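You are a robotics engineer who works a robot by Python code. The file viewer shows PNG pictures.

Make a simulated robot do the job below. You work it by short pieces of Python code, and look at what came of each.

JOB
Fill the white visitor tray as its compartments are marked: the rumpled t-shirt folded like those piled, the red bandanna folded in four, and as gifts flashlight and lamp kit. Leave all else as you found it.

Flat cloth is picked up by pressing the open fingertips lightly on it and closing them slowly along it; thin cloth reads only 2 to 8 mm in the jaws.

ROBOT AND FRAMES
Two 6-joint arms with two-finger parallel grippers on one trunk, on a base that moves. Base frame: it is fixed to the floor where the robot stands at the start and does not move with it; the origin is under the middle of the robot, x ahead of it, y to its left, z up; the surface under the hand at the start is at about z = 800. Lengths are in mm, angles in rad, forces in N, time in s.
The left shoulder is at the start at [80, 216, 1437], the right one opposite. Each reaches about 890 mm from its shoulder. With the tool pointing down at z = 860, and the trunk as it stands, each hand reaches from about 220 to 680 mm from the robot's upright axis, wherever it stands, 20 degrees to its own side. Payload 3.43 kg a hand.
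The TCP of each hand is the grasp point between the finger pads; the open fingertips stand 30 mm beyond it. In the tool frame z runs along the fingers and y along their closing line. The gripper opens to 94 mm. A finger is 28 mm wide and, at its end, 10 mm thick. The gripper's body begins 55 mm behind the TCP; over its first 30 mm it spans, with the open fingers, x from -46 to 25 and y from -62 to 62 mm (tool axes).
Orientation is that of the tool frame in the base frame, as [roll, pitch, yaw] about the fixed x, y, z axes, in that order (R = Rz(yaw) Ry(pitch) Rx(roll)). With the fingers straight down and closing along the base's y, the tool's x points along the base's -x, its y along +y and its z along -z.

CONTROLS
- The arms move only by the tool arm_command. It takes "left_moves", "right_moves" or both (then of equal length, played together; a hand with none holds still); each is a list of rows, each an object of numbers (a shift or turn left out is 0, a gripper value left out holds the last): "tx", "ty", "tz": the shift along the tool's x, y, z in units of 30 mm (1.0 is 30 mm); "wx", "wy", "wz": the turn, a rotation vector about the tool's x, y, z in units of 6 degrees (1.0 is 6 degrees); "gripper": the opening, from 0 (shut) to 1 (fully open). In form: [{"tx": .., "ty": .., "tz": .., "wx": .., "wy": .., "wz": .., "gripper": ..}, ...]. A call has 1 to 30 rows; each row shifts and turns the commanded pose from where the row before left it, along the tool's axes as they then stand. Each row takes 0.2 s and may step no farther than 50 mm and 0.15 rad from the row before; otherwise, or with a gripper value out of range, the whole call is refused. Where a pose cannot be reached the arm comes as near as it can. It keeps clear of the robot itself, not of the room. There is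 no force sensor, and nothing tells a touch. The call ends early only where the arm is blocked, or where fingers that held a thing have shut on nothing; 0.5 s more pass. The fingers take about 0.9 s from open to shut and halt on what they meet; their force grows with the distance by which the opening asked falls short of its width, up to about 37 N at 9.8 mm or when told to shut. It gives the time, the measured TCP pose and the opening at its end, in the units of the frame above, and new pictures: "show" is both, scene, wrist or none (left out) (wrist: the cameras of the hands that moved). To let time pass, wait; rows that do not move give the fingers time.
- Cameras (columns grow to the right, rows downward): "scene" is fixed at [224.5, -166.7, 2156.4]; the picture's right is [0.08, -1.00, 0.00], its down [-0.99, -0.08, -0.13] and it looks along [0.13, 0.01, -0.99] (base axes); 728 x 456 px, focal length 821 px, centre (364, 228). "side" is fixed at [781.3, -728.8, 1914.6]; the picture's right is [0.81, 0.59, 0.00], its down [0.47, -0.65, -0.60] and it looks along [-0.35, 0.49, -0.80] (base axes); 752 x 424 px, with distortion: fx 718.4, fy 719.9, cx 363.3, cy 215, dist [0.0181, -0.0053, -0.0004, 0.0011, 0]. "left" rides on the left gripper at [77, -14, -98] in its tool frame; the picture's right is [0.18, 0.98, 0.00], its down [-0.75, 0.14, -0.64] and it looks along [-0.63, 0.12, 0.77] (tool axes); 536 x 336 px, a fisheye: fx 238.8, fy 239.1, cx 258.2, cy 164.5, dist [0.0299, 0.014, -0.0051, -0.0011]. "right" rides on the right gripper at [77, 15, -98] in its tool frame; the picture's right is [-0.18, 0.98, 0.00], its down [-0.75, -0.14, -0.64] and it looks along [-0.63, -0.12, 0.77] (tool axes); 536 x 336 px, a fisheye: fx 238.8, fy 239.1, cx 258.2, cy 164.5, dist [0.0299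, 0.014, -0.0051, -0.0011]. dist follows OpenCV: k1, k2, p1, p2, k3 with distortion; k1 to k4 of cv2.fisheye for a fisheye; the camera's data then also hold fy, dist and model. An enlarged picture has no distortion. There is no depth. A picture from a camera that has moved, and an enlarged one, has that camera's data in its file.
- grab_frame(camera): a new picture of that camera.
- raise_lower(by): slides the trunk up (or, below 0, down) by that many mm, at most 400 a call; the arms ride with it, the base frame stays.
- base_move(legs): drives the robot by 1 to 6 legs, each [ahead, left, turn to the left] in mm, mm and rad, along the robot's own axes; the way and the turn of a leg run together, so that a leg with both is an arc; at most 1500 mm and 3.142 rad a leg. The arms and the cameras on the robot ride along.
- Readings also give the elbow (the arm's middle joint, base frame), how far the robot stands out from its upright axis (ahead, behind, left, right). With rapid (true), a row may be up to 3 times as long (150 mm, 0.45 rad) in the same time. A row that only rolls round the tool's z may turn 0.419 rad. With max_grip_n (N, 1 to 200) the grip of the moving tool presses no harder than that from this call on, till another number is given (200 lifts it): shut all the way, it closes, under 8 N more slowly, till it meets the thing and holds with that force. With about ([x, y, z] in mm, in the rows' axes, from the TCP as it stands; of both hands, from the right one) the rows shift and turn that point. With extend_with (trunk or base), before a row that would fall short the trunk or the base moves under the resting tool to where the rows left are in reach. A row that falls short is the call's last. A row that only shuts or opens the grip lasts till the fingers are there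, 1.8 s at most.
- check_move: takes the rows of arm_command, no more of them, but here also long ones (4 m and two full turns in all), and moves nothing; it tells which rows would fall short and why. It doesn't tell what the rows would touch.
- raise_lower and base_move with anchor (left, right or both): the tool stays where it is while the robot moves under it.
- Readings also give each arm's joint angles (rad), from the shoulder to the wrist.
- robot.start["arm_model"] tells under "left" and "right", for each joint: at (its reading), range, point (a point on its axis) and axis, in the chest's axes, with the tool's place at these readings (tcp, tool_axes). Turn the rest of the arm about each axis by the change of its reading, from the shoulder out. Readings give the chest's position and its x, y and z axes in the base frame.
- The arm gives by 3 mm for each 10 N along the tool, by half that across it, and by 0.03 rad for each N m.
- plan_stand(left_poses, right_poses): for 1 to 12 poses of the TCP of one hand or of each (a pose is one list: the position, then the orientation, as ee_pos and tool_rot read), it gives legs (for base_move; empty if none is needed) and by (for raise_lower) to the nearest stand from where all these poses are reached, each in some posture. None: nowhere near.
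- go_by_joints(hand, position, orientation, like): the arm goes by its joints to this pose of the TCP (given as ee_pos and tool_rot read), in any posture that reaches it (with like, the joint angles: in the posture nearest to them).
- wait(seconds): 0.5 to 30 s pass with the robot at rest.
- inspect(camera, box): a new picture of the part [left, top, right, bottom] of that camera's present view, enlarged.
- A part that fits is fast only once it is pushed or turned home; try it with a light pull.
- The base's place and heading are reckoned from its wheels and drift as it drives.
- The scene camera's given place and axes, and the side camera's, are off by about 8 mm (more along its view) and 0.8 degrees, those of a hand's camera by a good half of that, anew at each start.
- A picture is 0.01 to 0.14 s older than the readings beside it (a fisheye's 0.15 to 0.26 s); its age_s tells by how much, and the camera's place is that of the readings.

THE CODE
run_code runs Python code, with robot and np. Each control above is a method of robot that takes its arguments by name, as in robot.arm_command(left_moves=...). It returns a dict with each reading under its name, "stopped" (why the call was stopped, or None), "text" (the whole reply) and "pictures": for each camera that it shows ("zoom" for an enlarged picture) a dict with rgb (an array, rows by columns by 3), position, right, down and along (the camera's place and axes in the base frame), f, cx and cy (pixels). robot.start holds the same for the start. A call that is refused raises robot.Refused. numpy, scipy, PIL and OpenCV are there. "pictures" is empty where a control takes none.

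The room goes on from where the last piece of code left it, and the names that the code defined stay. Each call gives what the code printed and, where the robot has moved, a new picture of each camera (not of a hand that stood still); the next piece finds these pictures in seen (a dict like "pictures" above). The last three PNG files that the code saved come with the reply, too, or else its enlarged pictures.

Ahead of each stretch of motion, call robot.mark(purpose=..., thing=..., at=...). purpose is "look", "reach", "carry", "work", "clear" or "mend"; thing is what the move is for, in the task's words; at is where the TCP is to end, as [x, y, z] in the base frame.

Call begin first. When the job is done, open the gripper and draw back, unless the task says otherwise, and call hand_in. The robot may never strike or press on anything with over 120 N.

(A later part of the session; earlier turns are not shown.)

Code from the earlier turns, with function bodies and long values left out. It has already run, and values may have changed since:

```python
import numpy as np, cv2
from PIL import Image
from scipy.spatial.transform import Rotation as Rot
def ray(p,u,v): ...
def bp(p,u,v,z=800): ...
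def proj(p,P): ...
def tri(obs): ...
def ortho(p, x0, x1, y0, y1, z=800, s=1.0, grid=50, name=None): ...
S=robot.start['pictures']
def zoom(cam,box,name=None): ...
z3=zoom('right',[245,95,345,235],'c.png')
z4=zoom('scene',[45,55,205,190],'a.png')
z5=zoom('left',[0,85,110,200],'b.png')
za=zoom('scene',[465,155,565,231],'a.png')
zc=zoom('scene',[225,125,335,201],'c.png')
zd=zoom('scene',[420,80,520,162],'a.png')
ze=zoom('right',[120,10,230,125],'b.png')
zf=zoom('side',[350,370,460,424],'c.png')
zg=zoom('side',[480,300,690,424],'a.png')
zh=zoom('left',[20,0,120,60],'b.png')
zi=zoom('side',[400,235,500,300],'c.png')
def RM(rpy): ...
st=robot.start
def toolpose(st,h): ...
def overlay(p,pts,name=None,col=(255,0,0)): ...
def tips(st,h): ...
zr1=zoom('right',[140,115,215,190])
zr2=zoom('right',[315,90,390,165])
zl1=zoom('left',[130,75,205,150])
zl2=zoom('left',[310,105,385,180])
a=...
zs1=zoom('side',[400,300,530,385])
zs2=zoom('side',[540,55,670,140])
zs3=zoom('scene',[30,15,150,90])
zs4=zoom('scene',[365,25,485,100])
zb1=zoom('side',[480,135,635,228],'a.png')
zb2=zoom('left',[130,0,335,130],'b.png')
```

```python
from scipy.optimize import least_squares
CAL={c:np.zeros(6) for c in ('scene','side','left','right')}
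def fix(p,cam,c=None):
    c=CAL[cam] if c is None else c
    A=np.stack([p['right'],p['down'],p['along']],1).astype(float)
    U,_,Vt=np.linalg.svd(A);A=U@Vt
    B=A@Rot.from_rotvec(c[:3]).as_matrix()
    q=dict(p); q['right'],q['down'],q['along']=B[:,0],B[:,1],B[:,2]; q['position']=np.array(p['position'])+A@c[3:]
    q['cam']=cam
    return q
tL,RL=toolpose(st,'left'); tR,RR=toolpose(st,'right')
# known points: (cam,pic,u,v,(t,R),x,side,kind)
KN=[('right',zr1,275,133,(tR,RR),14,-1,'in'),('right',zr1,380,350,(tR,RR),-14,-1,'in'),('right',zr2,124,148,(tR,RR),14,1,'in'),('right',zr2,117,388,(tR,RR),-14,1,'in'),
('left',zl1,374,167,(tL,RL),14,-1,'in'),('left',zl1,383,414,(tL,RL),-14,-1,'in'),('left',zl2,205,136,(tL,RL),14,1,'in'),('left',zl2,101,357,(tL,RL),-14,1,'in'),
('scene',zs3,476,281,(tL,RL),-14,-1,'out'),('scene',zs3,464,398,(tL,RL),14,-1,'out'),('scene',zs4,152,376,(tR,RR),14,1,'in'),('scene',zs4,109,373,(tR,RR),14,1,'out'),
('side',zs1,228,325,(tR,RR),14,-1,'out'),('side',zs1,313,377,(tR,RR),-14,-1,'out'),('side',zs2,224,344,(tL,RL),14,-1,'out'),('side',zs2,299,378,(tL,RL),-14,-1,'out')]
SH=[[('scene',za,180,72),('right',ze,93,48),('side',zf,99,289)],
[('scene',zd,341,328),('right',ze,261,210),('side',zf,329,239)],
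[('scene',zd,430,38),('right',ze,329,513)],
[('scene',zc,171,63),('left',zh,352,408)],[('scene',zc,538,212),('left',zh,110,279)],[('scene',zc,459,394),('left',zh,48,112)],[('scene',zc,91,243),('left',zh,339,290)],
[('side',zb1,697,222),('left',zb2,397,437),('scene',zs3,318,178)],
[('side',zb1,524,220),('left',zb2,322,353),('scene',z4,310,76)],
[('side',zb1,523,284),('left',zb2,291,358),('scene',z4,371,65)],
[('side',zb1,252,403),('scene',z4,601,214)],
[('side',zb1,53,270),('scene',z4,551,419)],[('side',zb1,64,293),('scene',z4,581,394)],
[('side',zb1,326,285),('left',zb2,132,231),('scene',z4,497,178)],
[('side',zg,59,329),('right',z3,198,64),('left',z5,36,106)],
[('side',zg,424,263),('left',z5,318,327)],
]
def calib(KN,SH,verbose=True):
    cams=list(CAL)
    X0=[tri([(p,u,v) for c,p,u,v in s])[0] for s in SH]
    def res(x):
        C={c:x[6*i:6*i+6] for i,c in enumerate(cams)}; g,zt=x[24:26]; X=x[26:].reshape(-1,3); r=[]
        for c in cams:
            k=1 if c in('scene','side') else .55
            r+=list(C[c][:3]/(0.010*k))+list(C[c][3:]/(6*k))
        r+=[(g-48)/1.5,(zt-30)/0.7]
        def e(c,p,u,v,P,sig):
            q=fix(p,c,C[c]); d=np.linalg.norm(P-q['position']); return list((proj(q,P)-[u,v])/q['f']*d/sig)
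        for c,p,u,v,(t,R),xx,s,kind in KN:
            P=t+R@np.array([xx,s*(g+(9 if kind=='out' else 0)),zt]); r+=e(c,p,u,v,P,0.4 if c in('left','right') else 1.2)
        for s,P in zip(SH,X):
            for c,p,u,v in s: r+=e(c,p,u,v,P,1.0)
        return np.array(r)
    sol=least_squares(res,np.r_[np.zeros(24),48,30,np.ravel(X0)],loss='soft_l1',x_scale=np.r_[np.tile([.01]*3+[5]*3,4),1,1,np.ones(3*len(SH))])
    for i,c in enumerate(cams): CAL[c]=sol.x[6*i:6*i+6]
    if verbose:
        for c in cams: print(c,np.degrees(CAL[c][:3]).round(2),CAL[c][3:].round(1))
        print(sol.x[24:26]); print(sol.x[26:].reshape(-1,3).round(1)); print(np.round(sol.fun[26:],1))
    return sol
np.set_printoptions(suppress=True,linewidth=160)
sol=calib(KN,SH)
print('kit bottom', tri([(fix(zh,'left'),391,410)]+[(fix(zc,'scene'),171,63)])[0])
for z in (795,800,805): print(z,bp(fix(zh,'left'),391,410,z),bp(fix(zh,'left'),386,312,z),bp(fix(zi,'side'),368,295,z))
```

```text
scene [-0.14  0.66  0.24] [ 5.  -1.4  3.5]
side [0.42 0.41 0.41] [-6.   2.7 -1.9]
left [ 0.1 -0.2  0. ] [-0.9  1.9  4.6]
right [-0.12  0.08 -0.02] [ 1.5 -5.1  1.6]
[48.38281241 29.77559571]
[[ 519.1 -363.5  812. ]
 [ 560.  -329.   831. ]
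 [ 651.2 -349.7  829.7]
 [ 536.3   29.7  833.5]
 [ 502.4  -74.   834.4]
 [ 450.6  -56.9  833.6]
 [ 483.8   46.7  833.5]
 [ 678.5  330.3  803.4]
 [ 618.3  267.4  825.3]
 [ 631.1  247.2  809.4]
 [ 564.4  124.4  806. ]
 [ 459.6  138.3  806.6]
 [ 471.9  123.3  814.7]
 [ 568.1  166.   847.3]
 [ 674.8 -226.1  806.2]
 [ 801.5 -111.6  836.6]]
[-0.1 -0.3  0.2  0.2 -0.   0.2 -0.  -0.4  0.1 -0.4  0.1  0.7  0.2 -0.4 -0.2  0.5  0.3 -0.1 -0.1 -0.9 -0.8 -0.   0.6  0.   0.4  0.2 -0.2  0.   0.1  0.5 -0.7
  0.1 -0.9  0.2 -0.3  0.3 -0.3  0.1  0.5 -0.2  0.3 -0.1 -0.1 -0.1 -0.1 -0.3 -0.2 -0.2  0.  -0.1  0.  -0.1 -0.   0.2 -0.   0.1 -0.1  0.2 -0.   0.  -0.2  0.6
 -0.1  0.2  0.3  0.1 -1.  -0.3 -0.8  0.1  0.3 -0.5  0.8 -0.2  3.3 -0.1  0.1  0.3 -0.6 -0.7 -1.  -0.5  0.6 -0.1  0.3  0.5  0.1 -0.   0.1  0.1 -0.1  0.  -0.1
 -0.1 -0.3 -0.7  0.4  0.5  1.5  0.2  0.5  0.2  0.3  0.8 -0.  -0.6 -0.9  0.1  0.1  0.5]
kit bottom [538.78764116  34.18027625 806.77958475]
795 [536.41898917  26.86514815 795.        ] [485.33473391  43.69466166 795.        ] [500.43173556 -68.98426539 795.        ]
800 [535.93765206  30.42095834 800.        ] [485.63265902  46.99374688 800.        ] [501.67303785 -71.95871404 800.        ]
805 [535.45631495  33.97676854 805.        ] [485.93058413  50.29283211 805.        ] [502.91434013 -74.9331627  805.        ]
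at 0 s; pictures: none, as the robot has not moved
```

```python
AM=robot.start['arm_model']
def fk(h,q):
    m=AM[h]; R=np.eye(3); t=np.zeros(3); pts=[]
    for i in range(7):
        a=np.array(m['axis'][i],float); p=np.array(m['point'][i],float)
        pts.append(R@p+t)
        if np.linalg.norm(a)<.5: continue
        Ri=Rot.from_rotvec(a/np.linalg.norm(a)*(q[i]-m['at'][i])).as_matrix()
        t=t+R@(p-Ri@p); R=R@Ri
    return R@np.array(m['tcp'])+t, R@np.array(m['tool_axes']).T, pts
def chest(s=None):
    s=s or st; return np.array(s['chest position'],float),np.array(s['chest axes'],float).T
def ik(h,P,R,q0=None,ch=None):
    c,A=ch if ch is not None else chest(); p=A.T@(np.array(P)-c); Rr=A.T@R
    rg=np.array(AM[h]['range']); idx=[0,1,3,4,5,6]
    q0=np.array(st[h+'_joint angles'] if q0 is None else q0,float)
    def f(x):
        q=np.zeros(7);q[idx]=x; t,Rq,_=fk(h,q); return np.r_[t-p,200*Rot.from_matrix(Rq@Rr.T).as_rotvec()]
    s=least_squares(f,np.clip(q0[idx],rg[idx,0]+1e-3,rg[idx,1]-1e-3),bounds=(rg[idx,0],rg[idx,1]),xtol=1e-5,ftol=1e-5)
    q=np.zeros(7);q[idx]=s.x
    return q,float(np.linalg.norm(s.fun))
RD=np.diag([-1.,1,-1])
def ori(yaw=0,tilt=0,tdir=None):
    # yaw (deg): turn about z from the start attitude; tilt (deg): fingertips lean towards heading tdir (default yaw)
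    R=Rot.from_euler('z',yaw,degrees=True).as_matrix()@RD
    d=np.radians(yaw if tdir is None else tdir)
    return Rot.from_rotvec(np.array([np.sin(d),-np.cos(d),0])*np.radians(tilt)).as_matrix()@R
from scipy.interpolate import PchipInterpolator, CubicSpline
from scipy.spatial.transform import Slerp
def cur(h):
    t,R=toolpose(st,h); return t,R
GR={'left':1.,'right':1.}
def path(h,wps,start=None,r=40):
    # dense path through waypoints (pos,R|None,grip|None) with rounded corners; returns pos, Rotation, grip arrays
    t0,R0=start if start is not None else cur(h)
    P=[np.array(t0,float)];Rs=[R0];G=[GR[h]]
    for w in wps:
        P.append(np.array(w[0],float)); Rs.append(w[1] if len(w)>1 and w[1] is not None else Rs[-1]); G.append(w[2] if len(w)>2 and w[2] is not None else G[-1])
    n=len(P); P=np.array(P); u=np.linspace(0,n-1,(n-1)*100+1)
    D=np.stack([np.interp(u,np.arange(n),P[:,k]) for k in range(3)],1)
    for i in range(1,n-1):
        la=np.linalg.norm(P[i]-P[i-1]);lb=np.linalg.norm(P[i+1]-P[i])
        if la<1 or lb<1 or r<=0: continue
        a=min(r/la,.45);b=min(r/lb,.45); A=P[i]+(P[i-1]-P[i])*a;B=P[i]+(P[i+1]-P[i])*b
        for j in np.where((u>i-a)&(u<i+b))[0]:
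            s=.5*(u[j]-(i-a))/a if u[j]<=i else .5+.5*(u[j]-i)/b
            D[j]=(1-s)**2*A+2*s*(1-s)*P[i]+s*s*B
    return D,Slerp(np.arange(n),Rot.from_matrix(np.array(Rs)))(u),np.interp(u,np.arange(n),G)
def cost(D,Q,step,rstep):
    dp=np.linalg.norm(np.diff(D,axis=0),axis=1)/step; dr=(Q[:-1].inv()*Q[1:]).magnitude()/rstep
    return np.maximum(np.maximum(dp,dr),1e-4)
def ease(n,k=2):
    w=np.ones(n)
    for i in range(min(k,n//2)):
        w[i]=w[n-1-i]=(i+1)/(k+1)
    return np.r_[0,np.cumsum(w)]/w.sum(),w.sum()
def plan(left=None,right=None,step=42,rstep=0.135,r=40,sync=True,k=2,start={}):
    W={h:w for h,w in(('left',left),('right',right)) if w}
    PP={h:path(h,w,start.get(h),r) for h,w in W.items()}
    C={h:cost(p[0],p[1],step,rstep) for h,p in PP.items()}
    if sync and len(W)==2 and len(left)==len(right):
        m=np.maximum(C['left'],C['right']); C={h:m for h in C}
    tot=max(c.sum() for c in C.values()); n=1
    while ease(n,k)[1]<tot: n+=1
    s=ease(n,k)[0]; out={}
    for h,(D,Q,G) in PP.items():
        cs=np.r_[0,np.cumsum(C[h])]; ii=np.interp(s*cs[-1],cs,np.arange(len(cs)))
        pos=np.stack([np.interp(ii,np.arange(len(cs)),D[:,k_]) for k_ in range(3)],1)
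        rot=Slerp(np.arange(len(cs)),Q)(np.clip(ii,0,len(cs)-1)).as_matrix(); g=np.interp(ii,np.arange(len(cs)),G)
        out[h]=list(zip(pos,rot,g))
    return out
def torows(seq):
    rows=[]
    for (p0,R0,_),(p1,R1,g) in zip(seq[:-1],seq[1:]):
        d=R0.T@(p1-p0)/30; w=np.degrees(Rot.from_matrix(R0.T@R1).as_rotvec())/6
        rows.append(dict(tx=float(d[0]),ty=float(d[1]),tz=float(d[2]),wx=float(w[0]),wy=float(w[1]),wz=float(w[2]),gripper=float(np.clip(g,0,1))))
    return rows
def verify(pl,ch=None,show=True):
    ok=True
    for h,seq in pl.items():
        q=None;Q=[];E=[];EL=[]
        for p,R,g in seq:
            q,e=ik(h,p,R,q,ch);Q.append(q);E.append(e); c,A=ch if ch is not None else chest(); EL.append(c+A@fk(h,q)[2][3])
        Q=np.array(Q); bad=[i for i,e in enumerate(E) if e>2.5]
        if show: print(h,'rows',len(seq)-1,'maxerr %.1f'%max(E),'bad',bad,'qmin',Q.min(0).round(2),'qmax',Q.max(0).round(2),'dq',np.abs(np.diff(Q,axis=0)).max().round(2),'elbow end',EL[-1].round())
        ok&=not bad
    return ok
def upd(r):
    global st
    st={**st,**{k:v for k,v in r.items() if k!='pictures'}}
def status():
    for h in('left','right'):
        t,R=cur(h); print(h,t,'z',R[:,2].round(2),'y',R[:,1].round(2),'w',st[h+'_gripper_width'],'q',st[h+'_joint angles'])
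    print('t',st['time'],'base',st['robot x, y, heading'],'chest',st['chest position'])
def run(pl,**kw):
    rows={h:torows(s) for h,s in pl.items()}; n=len(next(iter(rows.values())))
    m=int(np.ceil(n/30)); cuts=np.linspace(0,n,m+1).round().astype(int)
    for a,b in zip(cuts[:-1],cuts[1:]):
        r=robot.arm_command(**{h+'_moves':v[a:b] for h,v in rows.items()},**kw); upd(r)
        for h in pl: GR[h]=float(pl[h][b][2])
        if r['stopped']: print('STOPPED',r['stopped']); print(r['text']); return False
    for h in pl:
        t,R=cur(h); print(h,'at',t,'err',(t-pl[h][-1][0]).round(1),'rot err %.3f'%Rot.from_matrix(R.T@pl[h][-1][1]).magnitude(),'w',st[h+'_gripper_width'])
    return True
def go(left=None,right=None,kw={},force=False,**k):
    pl=plan(left,right,**k)
    if not verify(pl,show=False) and not force: verify(pl); raise RuntimeError('unreachable')
    return run(pl,**kw)
def pic(cam): return fix(robot.grab_frame(camera=cam)['pictures'][cam],cam)
def zm(cam,box,name=None): return fix(zoom(cam,box,name),cam)
Ss=fix(S['scene'],'scene');Sd=fix(S['side'],'side')
e=[bp(Ss,70,253),bp(Ss,727,388),bp(Sd,528,70),bp(Sd,120,423),bp(Sd,751,190),bp(Sd,713,423)];print(np.round(e,1))
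print(np.degrees(np.arctan2(e[0][0]-e[1][0],e[0][1]-e[1][1])),np.degrees(np.arctan2(e[2][0]-e[3][0],e[2][1]-e[3][1])))
for tz in (72,0,-100,-200):
  for tilt in (0,20,40):
    ok=[x for x in range(150,1000,20) if ik('right',[x,-216,830],ori(0,tilt),ch=(np.array([0,0,1437.+tz]),np.eye(3)))[1]<1]
    ok2=[z for z in range(830,1700,30) if ik('right',[500,-216,z],ori(0,tilt),ch=(np.array([0,0,1437.+tz]),np.eye(3)))[1]<1]
    print(tz,tilt,ok[:1],ok[-1:],'zmax',ok2[-1:])
```

```text
[[ 323.   307.7  800. ]
 [ 187.6 -782.5  800. ]
 [ 354.5  521.8  800. ]
 [ 211.8 -604.3  800. ]
 [ 881.9  458.8  800. ]
 [ 981.9  -56.9  800. ]]
7.079905984849461 7.2240588178835825
72 0 [150] [570] zmax [1040]
72 20 [150] [630] zmax [1160]
72 40 [150] [650] zmax [1280]
0 0 [150] [630] zmax [980]
0 20 [150] [690] zmax [1070]
0 40 [150] [710] zmax [1190]
-100 0 [150] [690] zmax [860]
-100 20 [150] [750] zmax [980]
-100 40 [170] [790] zmax [1100]
-200 0 [590] [730] zmax []
-200 20 [310] [790] zmax [890]
-200 40 [310] [830] zmax [1010]
at 0 s; pictures: none, as the robot has not moved
```

```python
robot.mark(purpose='reach',thing='flashlight and lamp kit',at=[595,-337,834])
go(left=[([493,-14,915],ori(72),0.9),([493.3,-13.6,836],None,0.9)],
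   right=[([595,-337,915],ori(-12.8),0.6),([595,-337,834],None,0.6)])
status()
```

```text
left at [493.3 -13.8 835.9] err [ 0.  -0.2 -0.1] rot err 0.006 w 85.1
right at [ 594.3 -337.5  834.5] err [-0.7 -0.5  0.5] rot err 0.005 w 56.1
left [493.3 -13.8 835.9] z [-0.01  0.   -1.  ] y [-0.95  0.31  0.01] w 85.1 q [-0.506, 0.358, 0.0, 1.11, 0.0, -1.473, 1.766]
right [ 594.3 -337.5  834.5] z [ 0.  0. -1.] y [0.22 0.98 0.  ] w 56.1 q [0.234, 0.581, 0.0, 0.74, 0.002, -1.319, -0.014]
t 3.3 base [1.5, 6.3, -0.002] chest [0.2, -0.0, 1436.9]
at 3 s; pictures: scene, right, left, side
```

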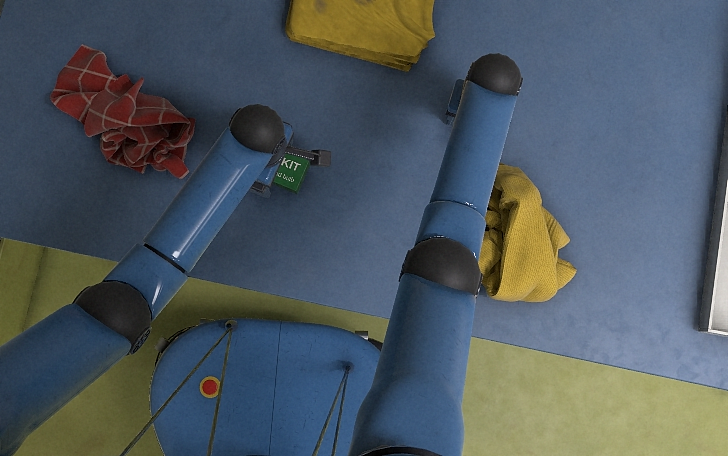

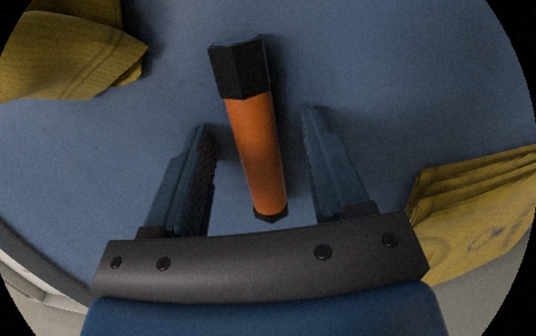

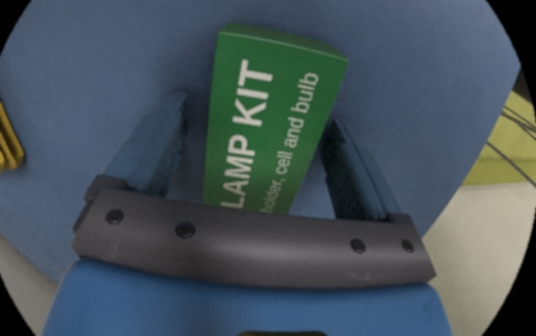

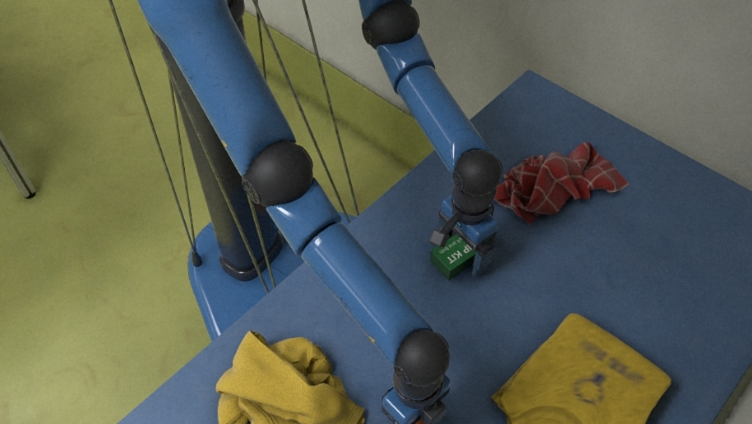

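```python
zp1=zm('scene',[275,0,445,80],'a.png'); zp2=zm('right',[400,130,536,300],'b.png')
def grip(left=None,right=None,n=1,**kw):
    mv={}
    for h,g in(('left',left),('right',right)):
        if g is not None: mv[h+'_moves']=[{'gripper':float(x)} for x in np.linspace(GR[h],g,n+1)[1:]]; GR[h]=g
    r=robot.arm_command(**mv,**kw); upd(r); print('grip',r['stopped'],r['left_gripper_width'],r['right_gripper_width'],r['left_ee_pos'],r['right_ee_pos'])
grip(0,0,max_grip_n=20)
robot.mark(purpose='carry',thing='flashlight and lamp kit',at=[540,-330,960])
go(left=[([493,-14,900],None),([490,70,960],ori(50))],right=[([595,-337,900],None),([540,-330,960],ori(-8))])
status()
```

```text
grip None 58.1 23.1 [493.7, -13.8, 835.5] [594.6, -337.2, 834.2]
STOPPED stopped in row 5 (left hand): the held thing left the tool; the commanded pose is now the measured one
time: 7.0
left_ee_pos: [492.7, 28.1, 929.7]
left_tool_rot: [3.142, -0.004, -2.079]
left_gripper_width: 39.6
left_joint angles: [-0.424, 0.278, 0.0, 1.525, 0.003, -1.801, 1.487]
left_elbow: [203.0, 160.0, 1099.0]
right_ee_pos: [568.1, -333.3, 929.5]
right_tool_rot: [3.142, -0.003, 2.958]
right_gripper_width: 23.1
right_joint angles: [0.236, 0.422, 0.0, 1.309, 0.0, -1.731, -0.052]
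right_elbow: [257.0, -258.0, 1122.0]
left joints allow a turn about the tool's z of: [4.363, -1.396]
right joints allow a turn about the tool's z of: [2.967, -2.967]
trunk travel left (down, up): [-768.0, 72.0]
robot x, y, heading: [1.5, 6.3, -0.002]
stands out: [620.0, 380.0, 360.0, 380.0]
chest position: [1.2, -0.9, 1436.9]
chest axes: [[1.0, 0.0, -0.0009], [0.0, 1.0, 0.0007], [0.0009, -0.0007, 1.0]]
stopped in row 5 (left hand): the held thing left the tool; the commanded pose is now the measured one
left [492.7  28.1 929.7] z [-0. -0. -1.] y [-0.87  0.49 -0.  ] w 39.6 q [-0.424, 0.278, 0.0, 1.525, 0.003, -1.801, 1.487]
right [ 568.1 -333.3  929.5] z [-0.  0. -1.] y [ 0.18  0.98 -0.  ] w 23.1 q [0.236, 0.422, 0.0, 1.309, 0.0, -1.731, -0.052]
t 7.0 base [1.5, 6.3, -0.002] chest [1.2, -0.9, 1436.9]
at 7 s; pictures: scene, right, left, side, a.png, b.png
```

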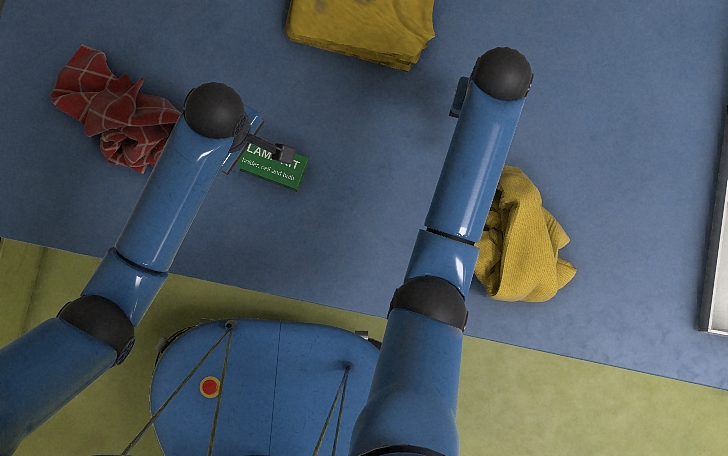

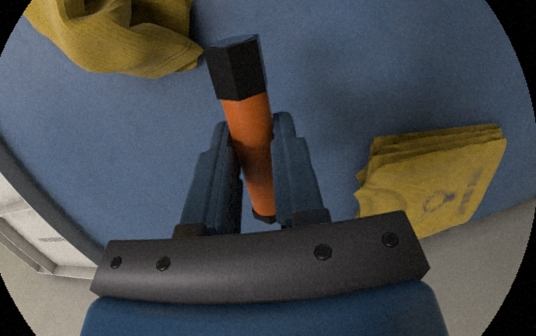

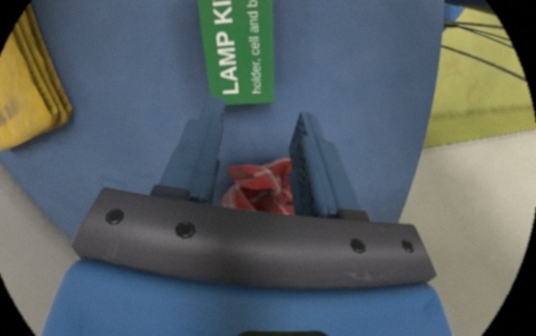

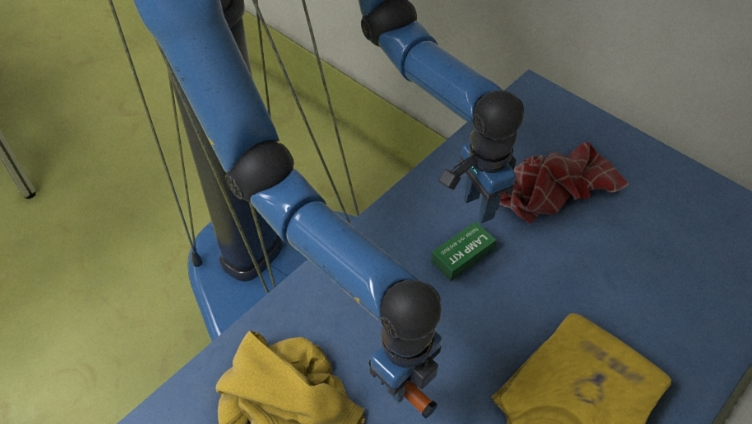

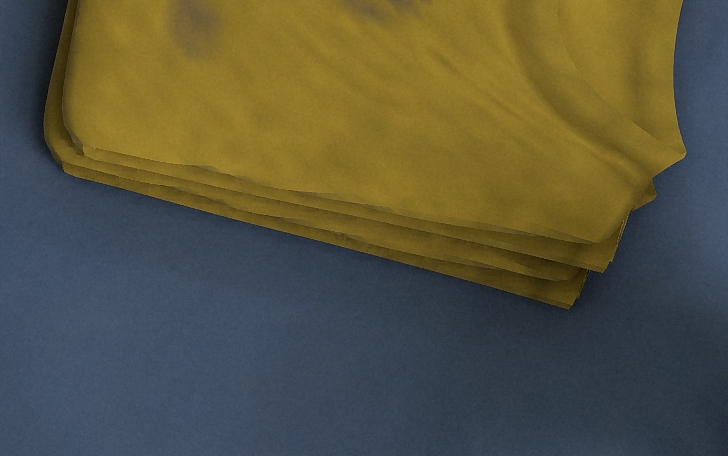

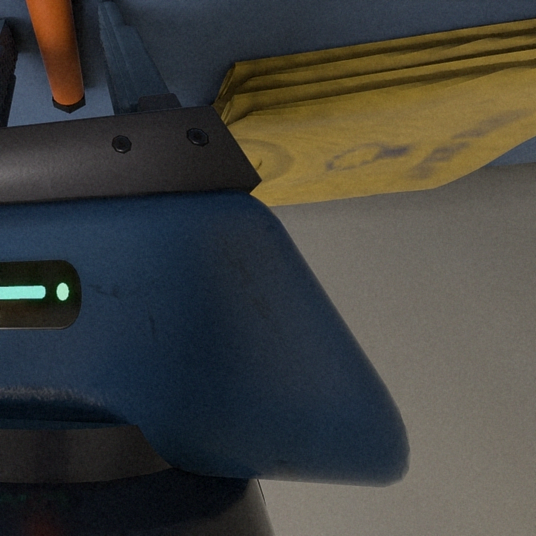

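```python
r=robot.grab_frame(camera='left'); print(r['text']); print(r.keys())
zc2=zm('scene',[225,125,335,201],'a.png')
zk=zm('left',[170,0,350,200],'b.png')
zk2=zm('side',[410,160,540,290],'c.png')
```

```text
taken
dict_keys(['stopped', 'text', 'taken', 'pictures'])
at 8 s; pictures: a.png, b.png, c.png
```

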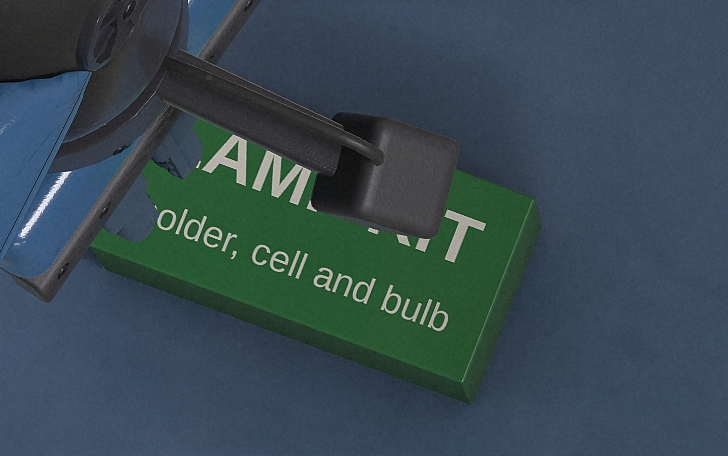

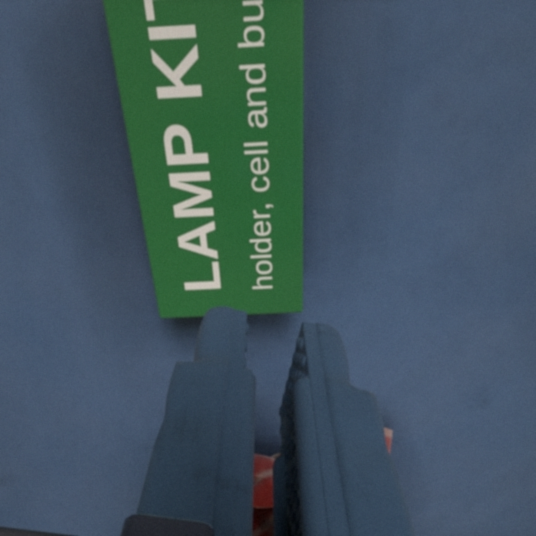

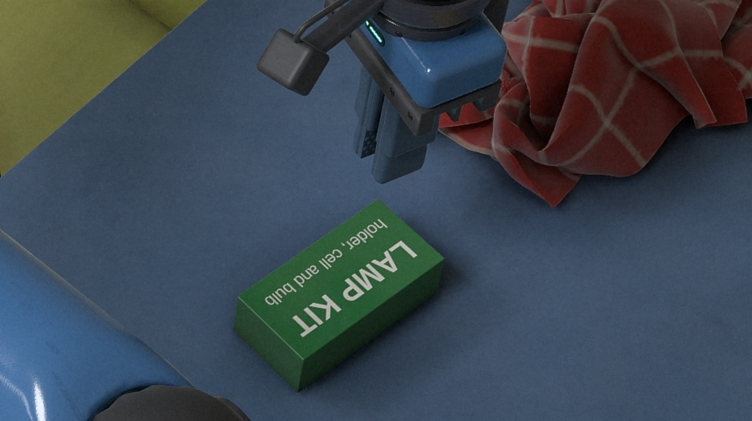

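```python
c4=np.array([bp(zk2,*q,833.5) for q in [(238,296),(303,357),(444,257),(380,200)]]); print(c4.round(1),c4.mean(0))
B=bp(zc2,534,198,833.5);C=bp(zc2,463,382,833.5);D=bp(zc2,90,244,833.5);print(B,C,D,(B+D)/2,np.degrees(np.arctan2(*(D-C)[1::-1])))
cen=(B+D)/2; yaw=np.degrees(np.arctan2(*(D-C)[1::-1]))
robot.mark(purpose='mend',thing='lamp kit',at=[float(cen[0]),float(cen[1]),834])
GR['left']=0.9
go(left=[([cen[0],cen[1],900],ori(yaw),0.9)],kw=dict(max_grip_n=200))
if st['left_gripper_width']>78:
    go(left=[([cen[0],cen[1],834],None,0.9)])
    grip(left=0.48)
```

```text
[[453.3 -55.7 833.5]
 [504.1 -69.6 833.5]
 [534.7  35.  833.5]
 [484.7  49.2 833.5]] [494.19589306 -10.29909761 833.5       ]
[506.53313604 -72.58624676 833.5       ] [454.21428881 -57.77926701 833.5       ] [484.12349624  46.79110309 833.5       ] [495.32831614 -12.89757184 833.5       ] 74.03841621688478
left at [494.4 -12.6 899.9] err [-0.9  0.3 -0.1] rot err 0.005 w 84.2
left at [495.1 -13.1 834.3] err [-0.2 -0.2  0.3] rot err 0.000 w 84.2
grip None 57.4 23.1 [494.5, -13.4, 834.7] [567.8, -332.9, 929.9]
at 12 s; pictures: scene, left, side
```

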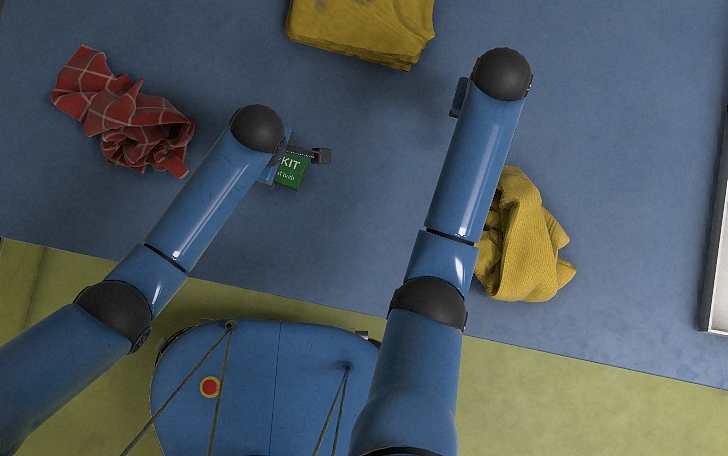

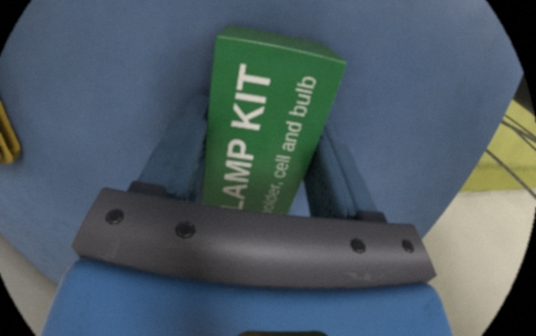

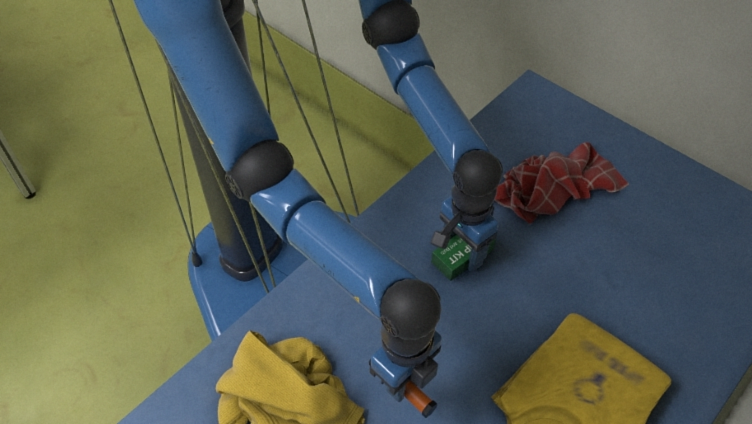

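```python
a=zm('left',[160,80,270,210],'a.png'); b=zm('left',[270,90,390,220],'b.png'); c=zm('side',[420,205,510,285],'c.png')
# where do the raised ribs on the pads begin (tool frame)?
for p,cam,(u,v),s,(t,R) in [(zr1,'right',(205,305),-1,(tR,RR)),(zr2,'right',(200,298),1,(tR,RR)),(zl1,'left',(298,305),-1,(tL,RL))]:
    q=fix(p,cam); d=R.T@ray(q,u,v); o=R.T@(q['position']-t); print(o+d*(s*47-o[1])/d[1])
```

```text
[ 13.47898108 -47.           3.207677  ]
[15.42290875 47.          0.80963786]
[ 14.28877231 -47.           2.09037316]
at 12 s; pictures: a.png, b.png, c.png
```

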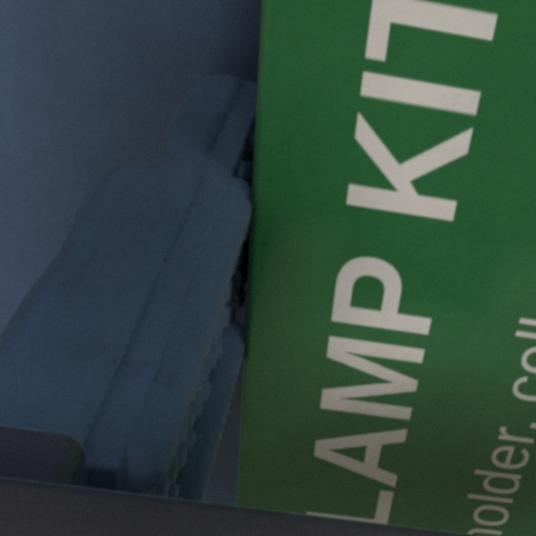

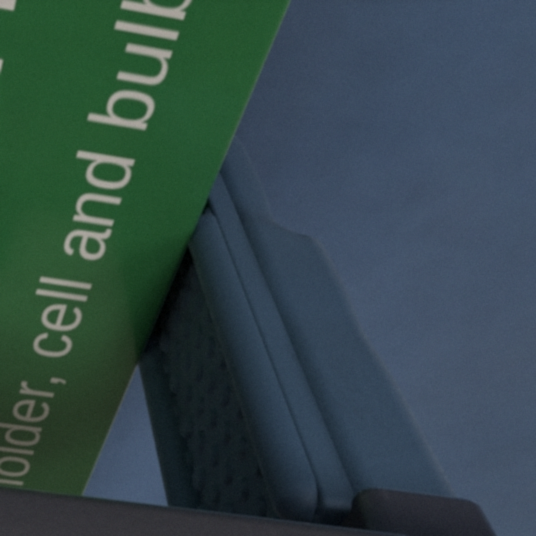

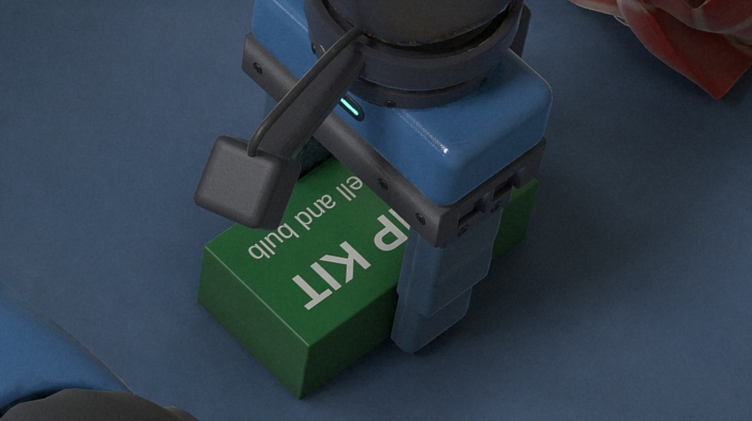

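```python
robot.mark(purpose='carry',thing='flashlight and lamp kit',at=[490,70,950])
t,R=cur('left')
go(left=[(t+[0,0,7],None,0.46)],step=4)
print(st['left_gripper_width'])
if 50<st['left_gripper_width']<56.2:
    go(left=[([t[0],t[1],900],None),([490,70,950],ori(60))],right=[([555,-331,940],None),([540,-330,950],ori(-8))])
status()
```

```text
left at [495.  -12.8 841.8] err [0.5 0.6 0.1] rot err 0.003 w 57.4
57.4
left [495.  -12.8 841.8] z [-0.  0. -1.] y [-0.96  0.28  0.  ] w 57.4 q [-0.504, 0.354, 0.0, 1.134, -0.002, -1.492, 1.794]
right [ 567.9 -332.9  929.9] z [-0. -0. -1.] y [ 0.18  0.98 -0.  ] w 23.1 q [0.236, 0.422, 0.0, 1.307, 0.0, -1.731, -0.052]
t 13.7 base [1.5, 6.3, -0.002] chest [0.5, -0.2, 1436.9]
at 14 s; pictures: scene, left, side
```

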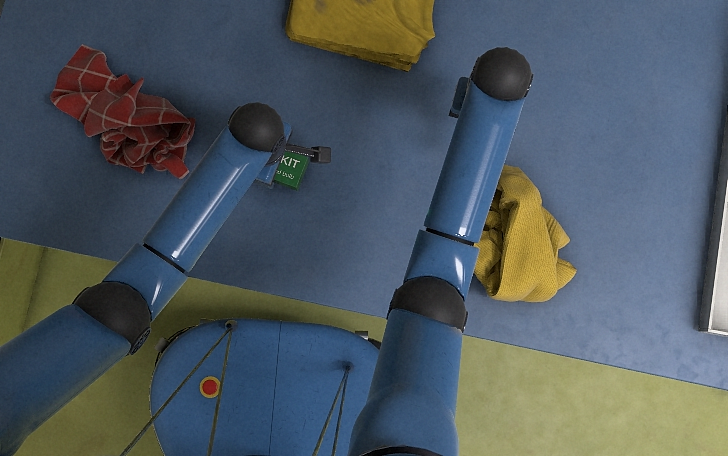

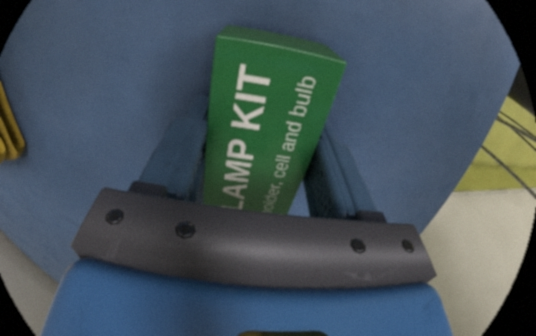

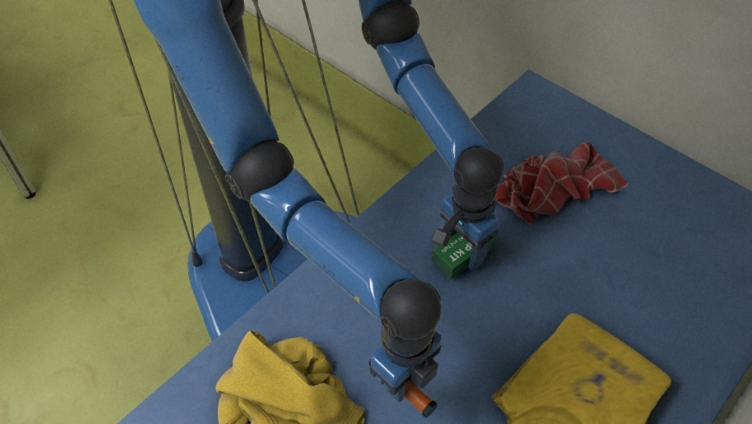

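```python
t,R=cur('left')
go(left=[([t[0],t[1],895],None),([490,70,950],ori(60))],right=[([555,-331,940],None),([540,-330,950],ori(-8))],step=35)
status()
```

```text
left at [489.5  70.  949.5] err [-0.5  0.  -0.5] rot err 0.006 w 57.4
right at [ 539.8 -330.2  950.3] err [-0.2 -0.2  0.3] rot err 0.004 w 23.1
left [489.5  70.  949.5] z [-0. -0. -1.] y [-0.87  0.5  -0.  ] w 57.4 q [-0.342, 0.236, 0.0, 1.646, 0.002, -1.88, 1.395]
right [ 539.8 -330.2  950.3] z [ 0.  0. -1.] y [0.14 0.99 0.  ] w 23.1 q [0.244, 0.344, 0.0, 1.492, 0.0, -1.834, -0.101]
t 15.6 base [1.5, 6.3, -0.002] chest [0.5, -0.0, 1436.9]
at 16 s; pictures: scene, right, left, side
```

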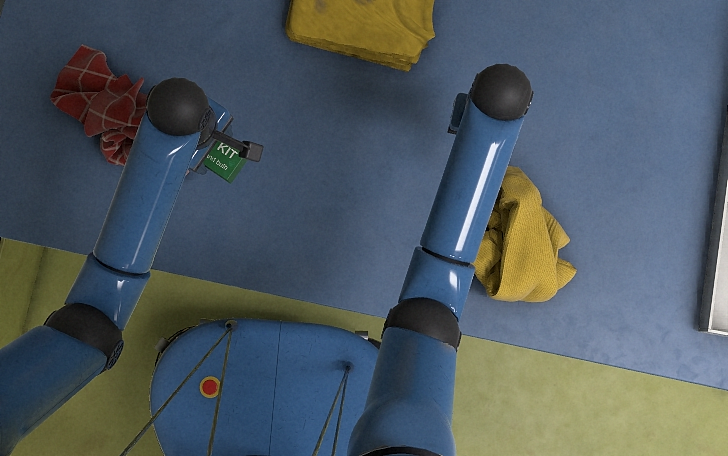

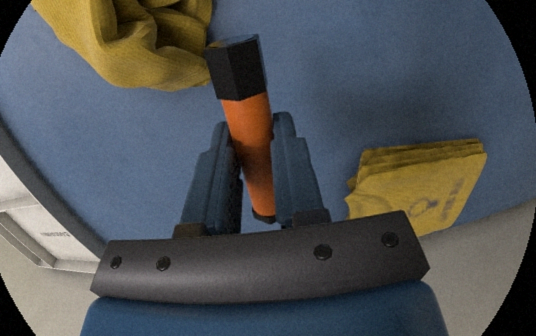

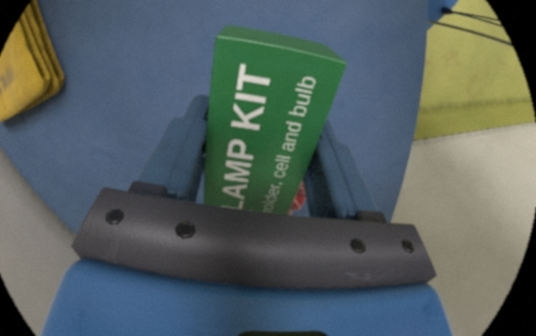

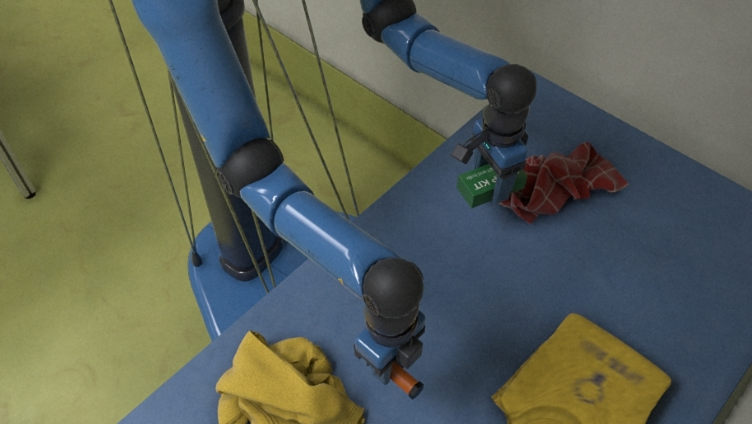

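```python
pr=fix(seen['right'],'right')
zt=zm('right',[0,150,120,290],'a.png')
ortho(pr,300,1000,-1500,-600,z=802,s=1,grid=100,name='b.png')
```

```text
at 16 s; pictures: a.png, b.png
```

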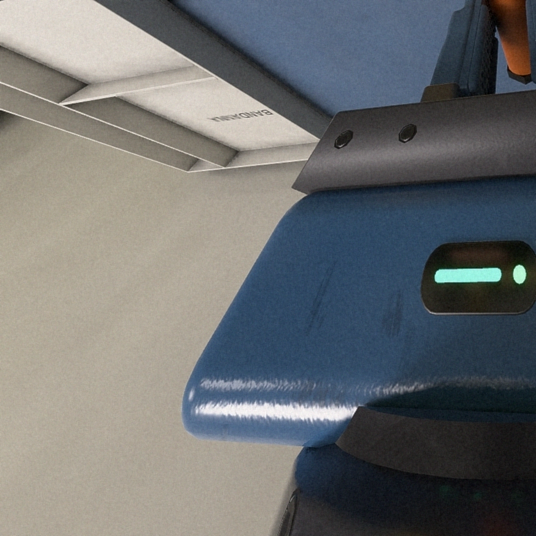

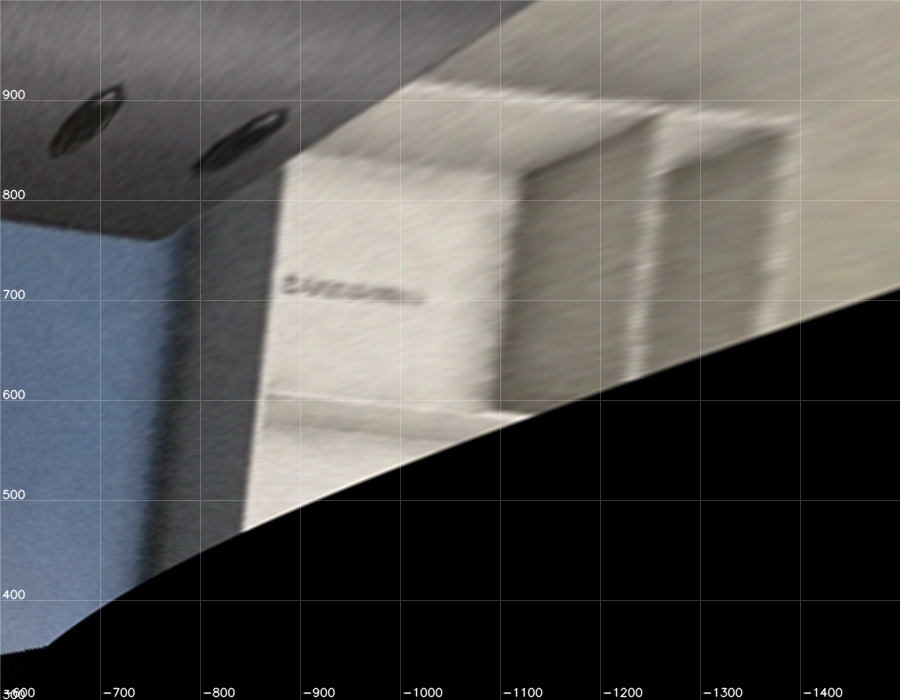

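```python
robot.mark(purpose='carry',thing='flashlight and lamp kit',at=[450,-1140,950])
r=robot.base_move(legs=[[-60,-940,-0.123]]); upd(r); print(r['text'])
for c in ('scene','side'):
    p=robot.grab_frame(camera=c)['pictures'][c]; print(c,p['position'],p['right'])
```

```text
time: 21.3
left_ee_pos: [373.5, -922.2, 950.0]
left_tool_rot: [-3.142, 0.0, -2.213]
left_gripper_width: 57.4
left_joint angles: [-0.342, 0.236, 0.0, 1.646, 0.0, -1.881, 1.395]
left_elbow: [93.0, -780.0, 1093.0]
right_ee_pos: [373.2, -1325.1, 949.8]
right_tool_rot: [3.14, 0.002, 2.873]
right_gripper_width: 23.1
right_joint angles: [0.244, 0.344, 0.0, 1.492, 0.002, -1.834, -0.101]
right_elbow: [78.0, -1210.0, 1108.0]
trunk travel left (down, up): [-768.0, 72.0]
robot x, y, heading: [-118.8, -926.9, -0.127]
stands out: [590.0, 360.0, 370.0, 380.0]
chest position: [-120.7, -931.3, 1436.9]
chest axes: [[0.9922, -0.1246, -0.0004], [0.1246, 0.9922, 0.0013], [0.0002, -0.0013, 1.0]]
scene [ 224.5 -166.7 2156.4] [ 0.0834 -0.9965  0.    ]
side [ 781.3 -728.8 1914.6] [0.8103 0.586  0.    ]
at 21 s; pictures: scene, right, left, side
```

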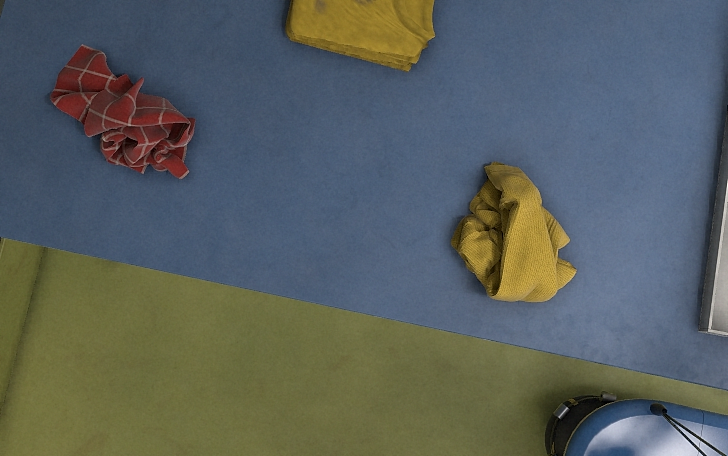

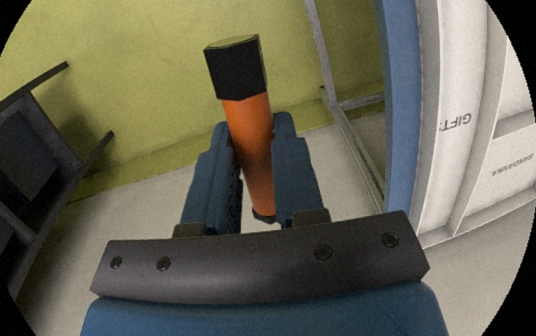

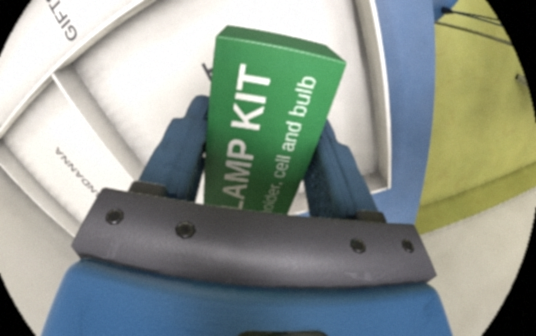

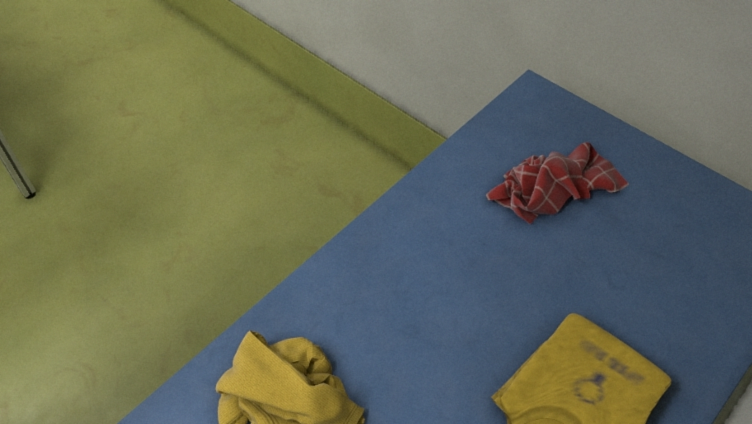

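```python
TA=np.radians(-7.15); TR=Rot.from_euler('z',TA).as_matrix()
def W(u,v,z): return TR@np.array([u,v,z],float)
def T(P): return (np.asarray(P,float)@TR)
def tori(yaw=0,tilt=0,tdir=None): return ori(yaw-7.15,tilt,None if tdir is None else tdir-7.15)
def tcam(p):
    q=dict(p)
    for k in('position','right','down','along'): q[k]=T(p[k])
    return q
def orthoT(p,*a,**k): return ortho(tcam(p),*a,**k)
pl_,pr_=pic('left'),pic('right')
a=orthoT(pl_,250,1000,-1300,-600,z=803,s=1,grid=50);b=orthoT(pr_,250,1000,-1300,-600,z=803,s=1,grid=50)
Image.fromarray(np.hstack([a,b])).save('a.png')
Image.fromarray(cv2.resize(pl_['rgb'],None,fx=2.5,fy=2.5,interpolation=cv2.INTER_CUBIC)).save('b.png')
Image.fromarray(cv2.resize(pr_['rgb'],None,fx=2.5,fy=2.5,interpolation=cv2.INTER_CUBIC)).save('c.png')
print(T(cur('left')[0]),T(cur('right')[0]),T(chest()[0]))
```

```text
[ 485.37938961 -868.5401189   950.        ] [  535.22963899 -1268.34438681   949.8       ] [  -3.84490829 -939.08114489 1436.9       ]
at 21 s; pictures: a.png, b.png, c.png
```

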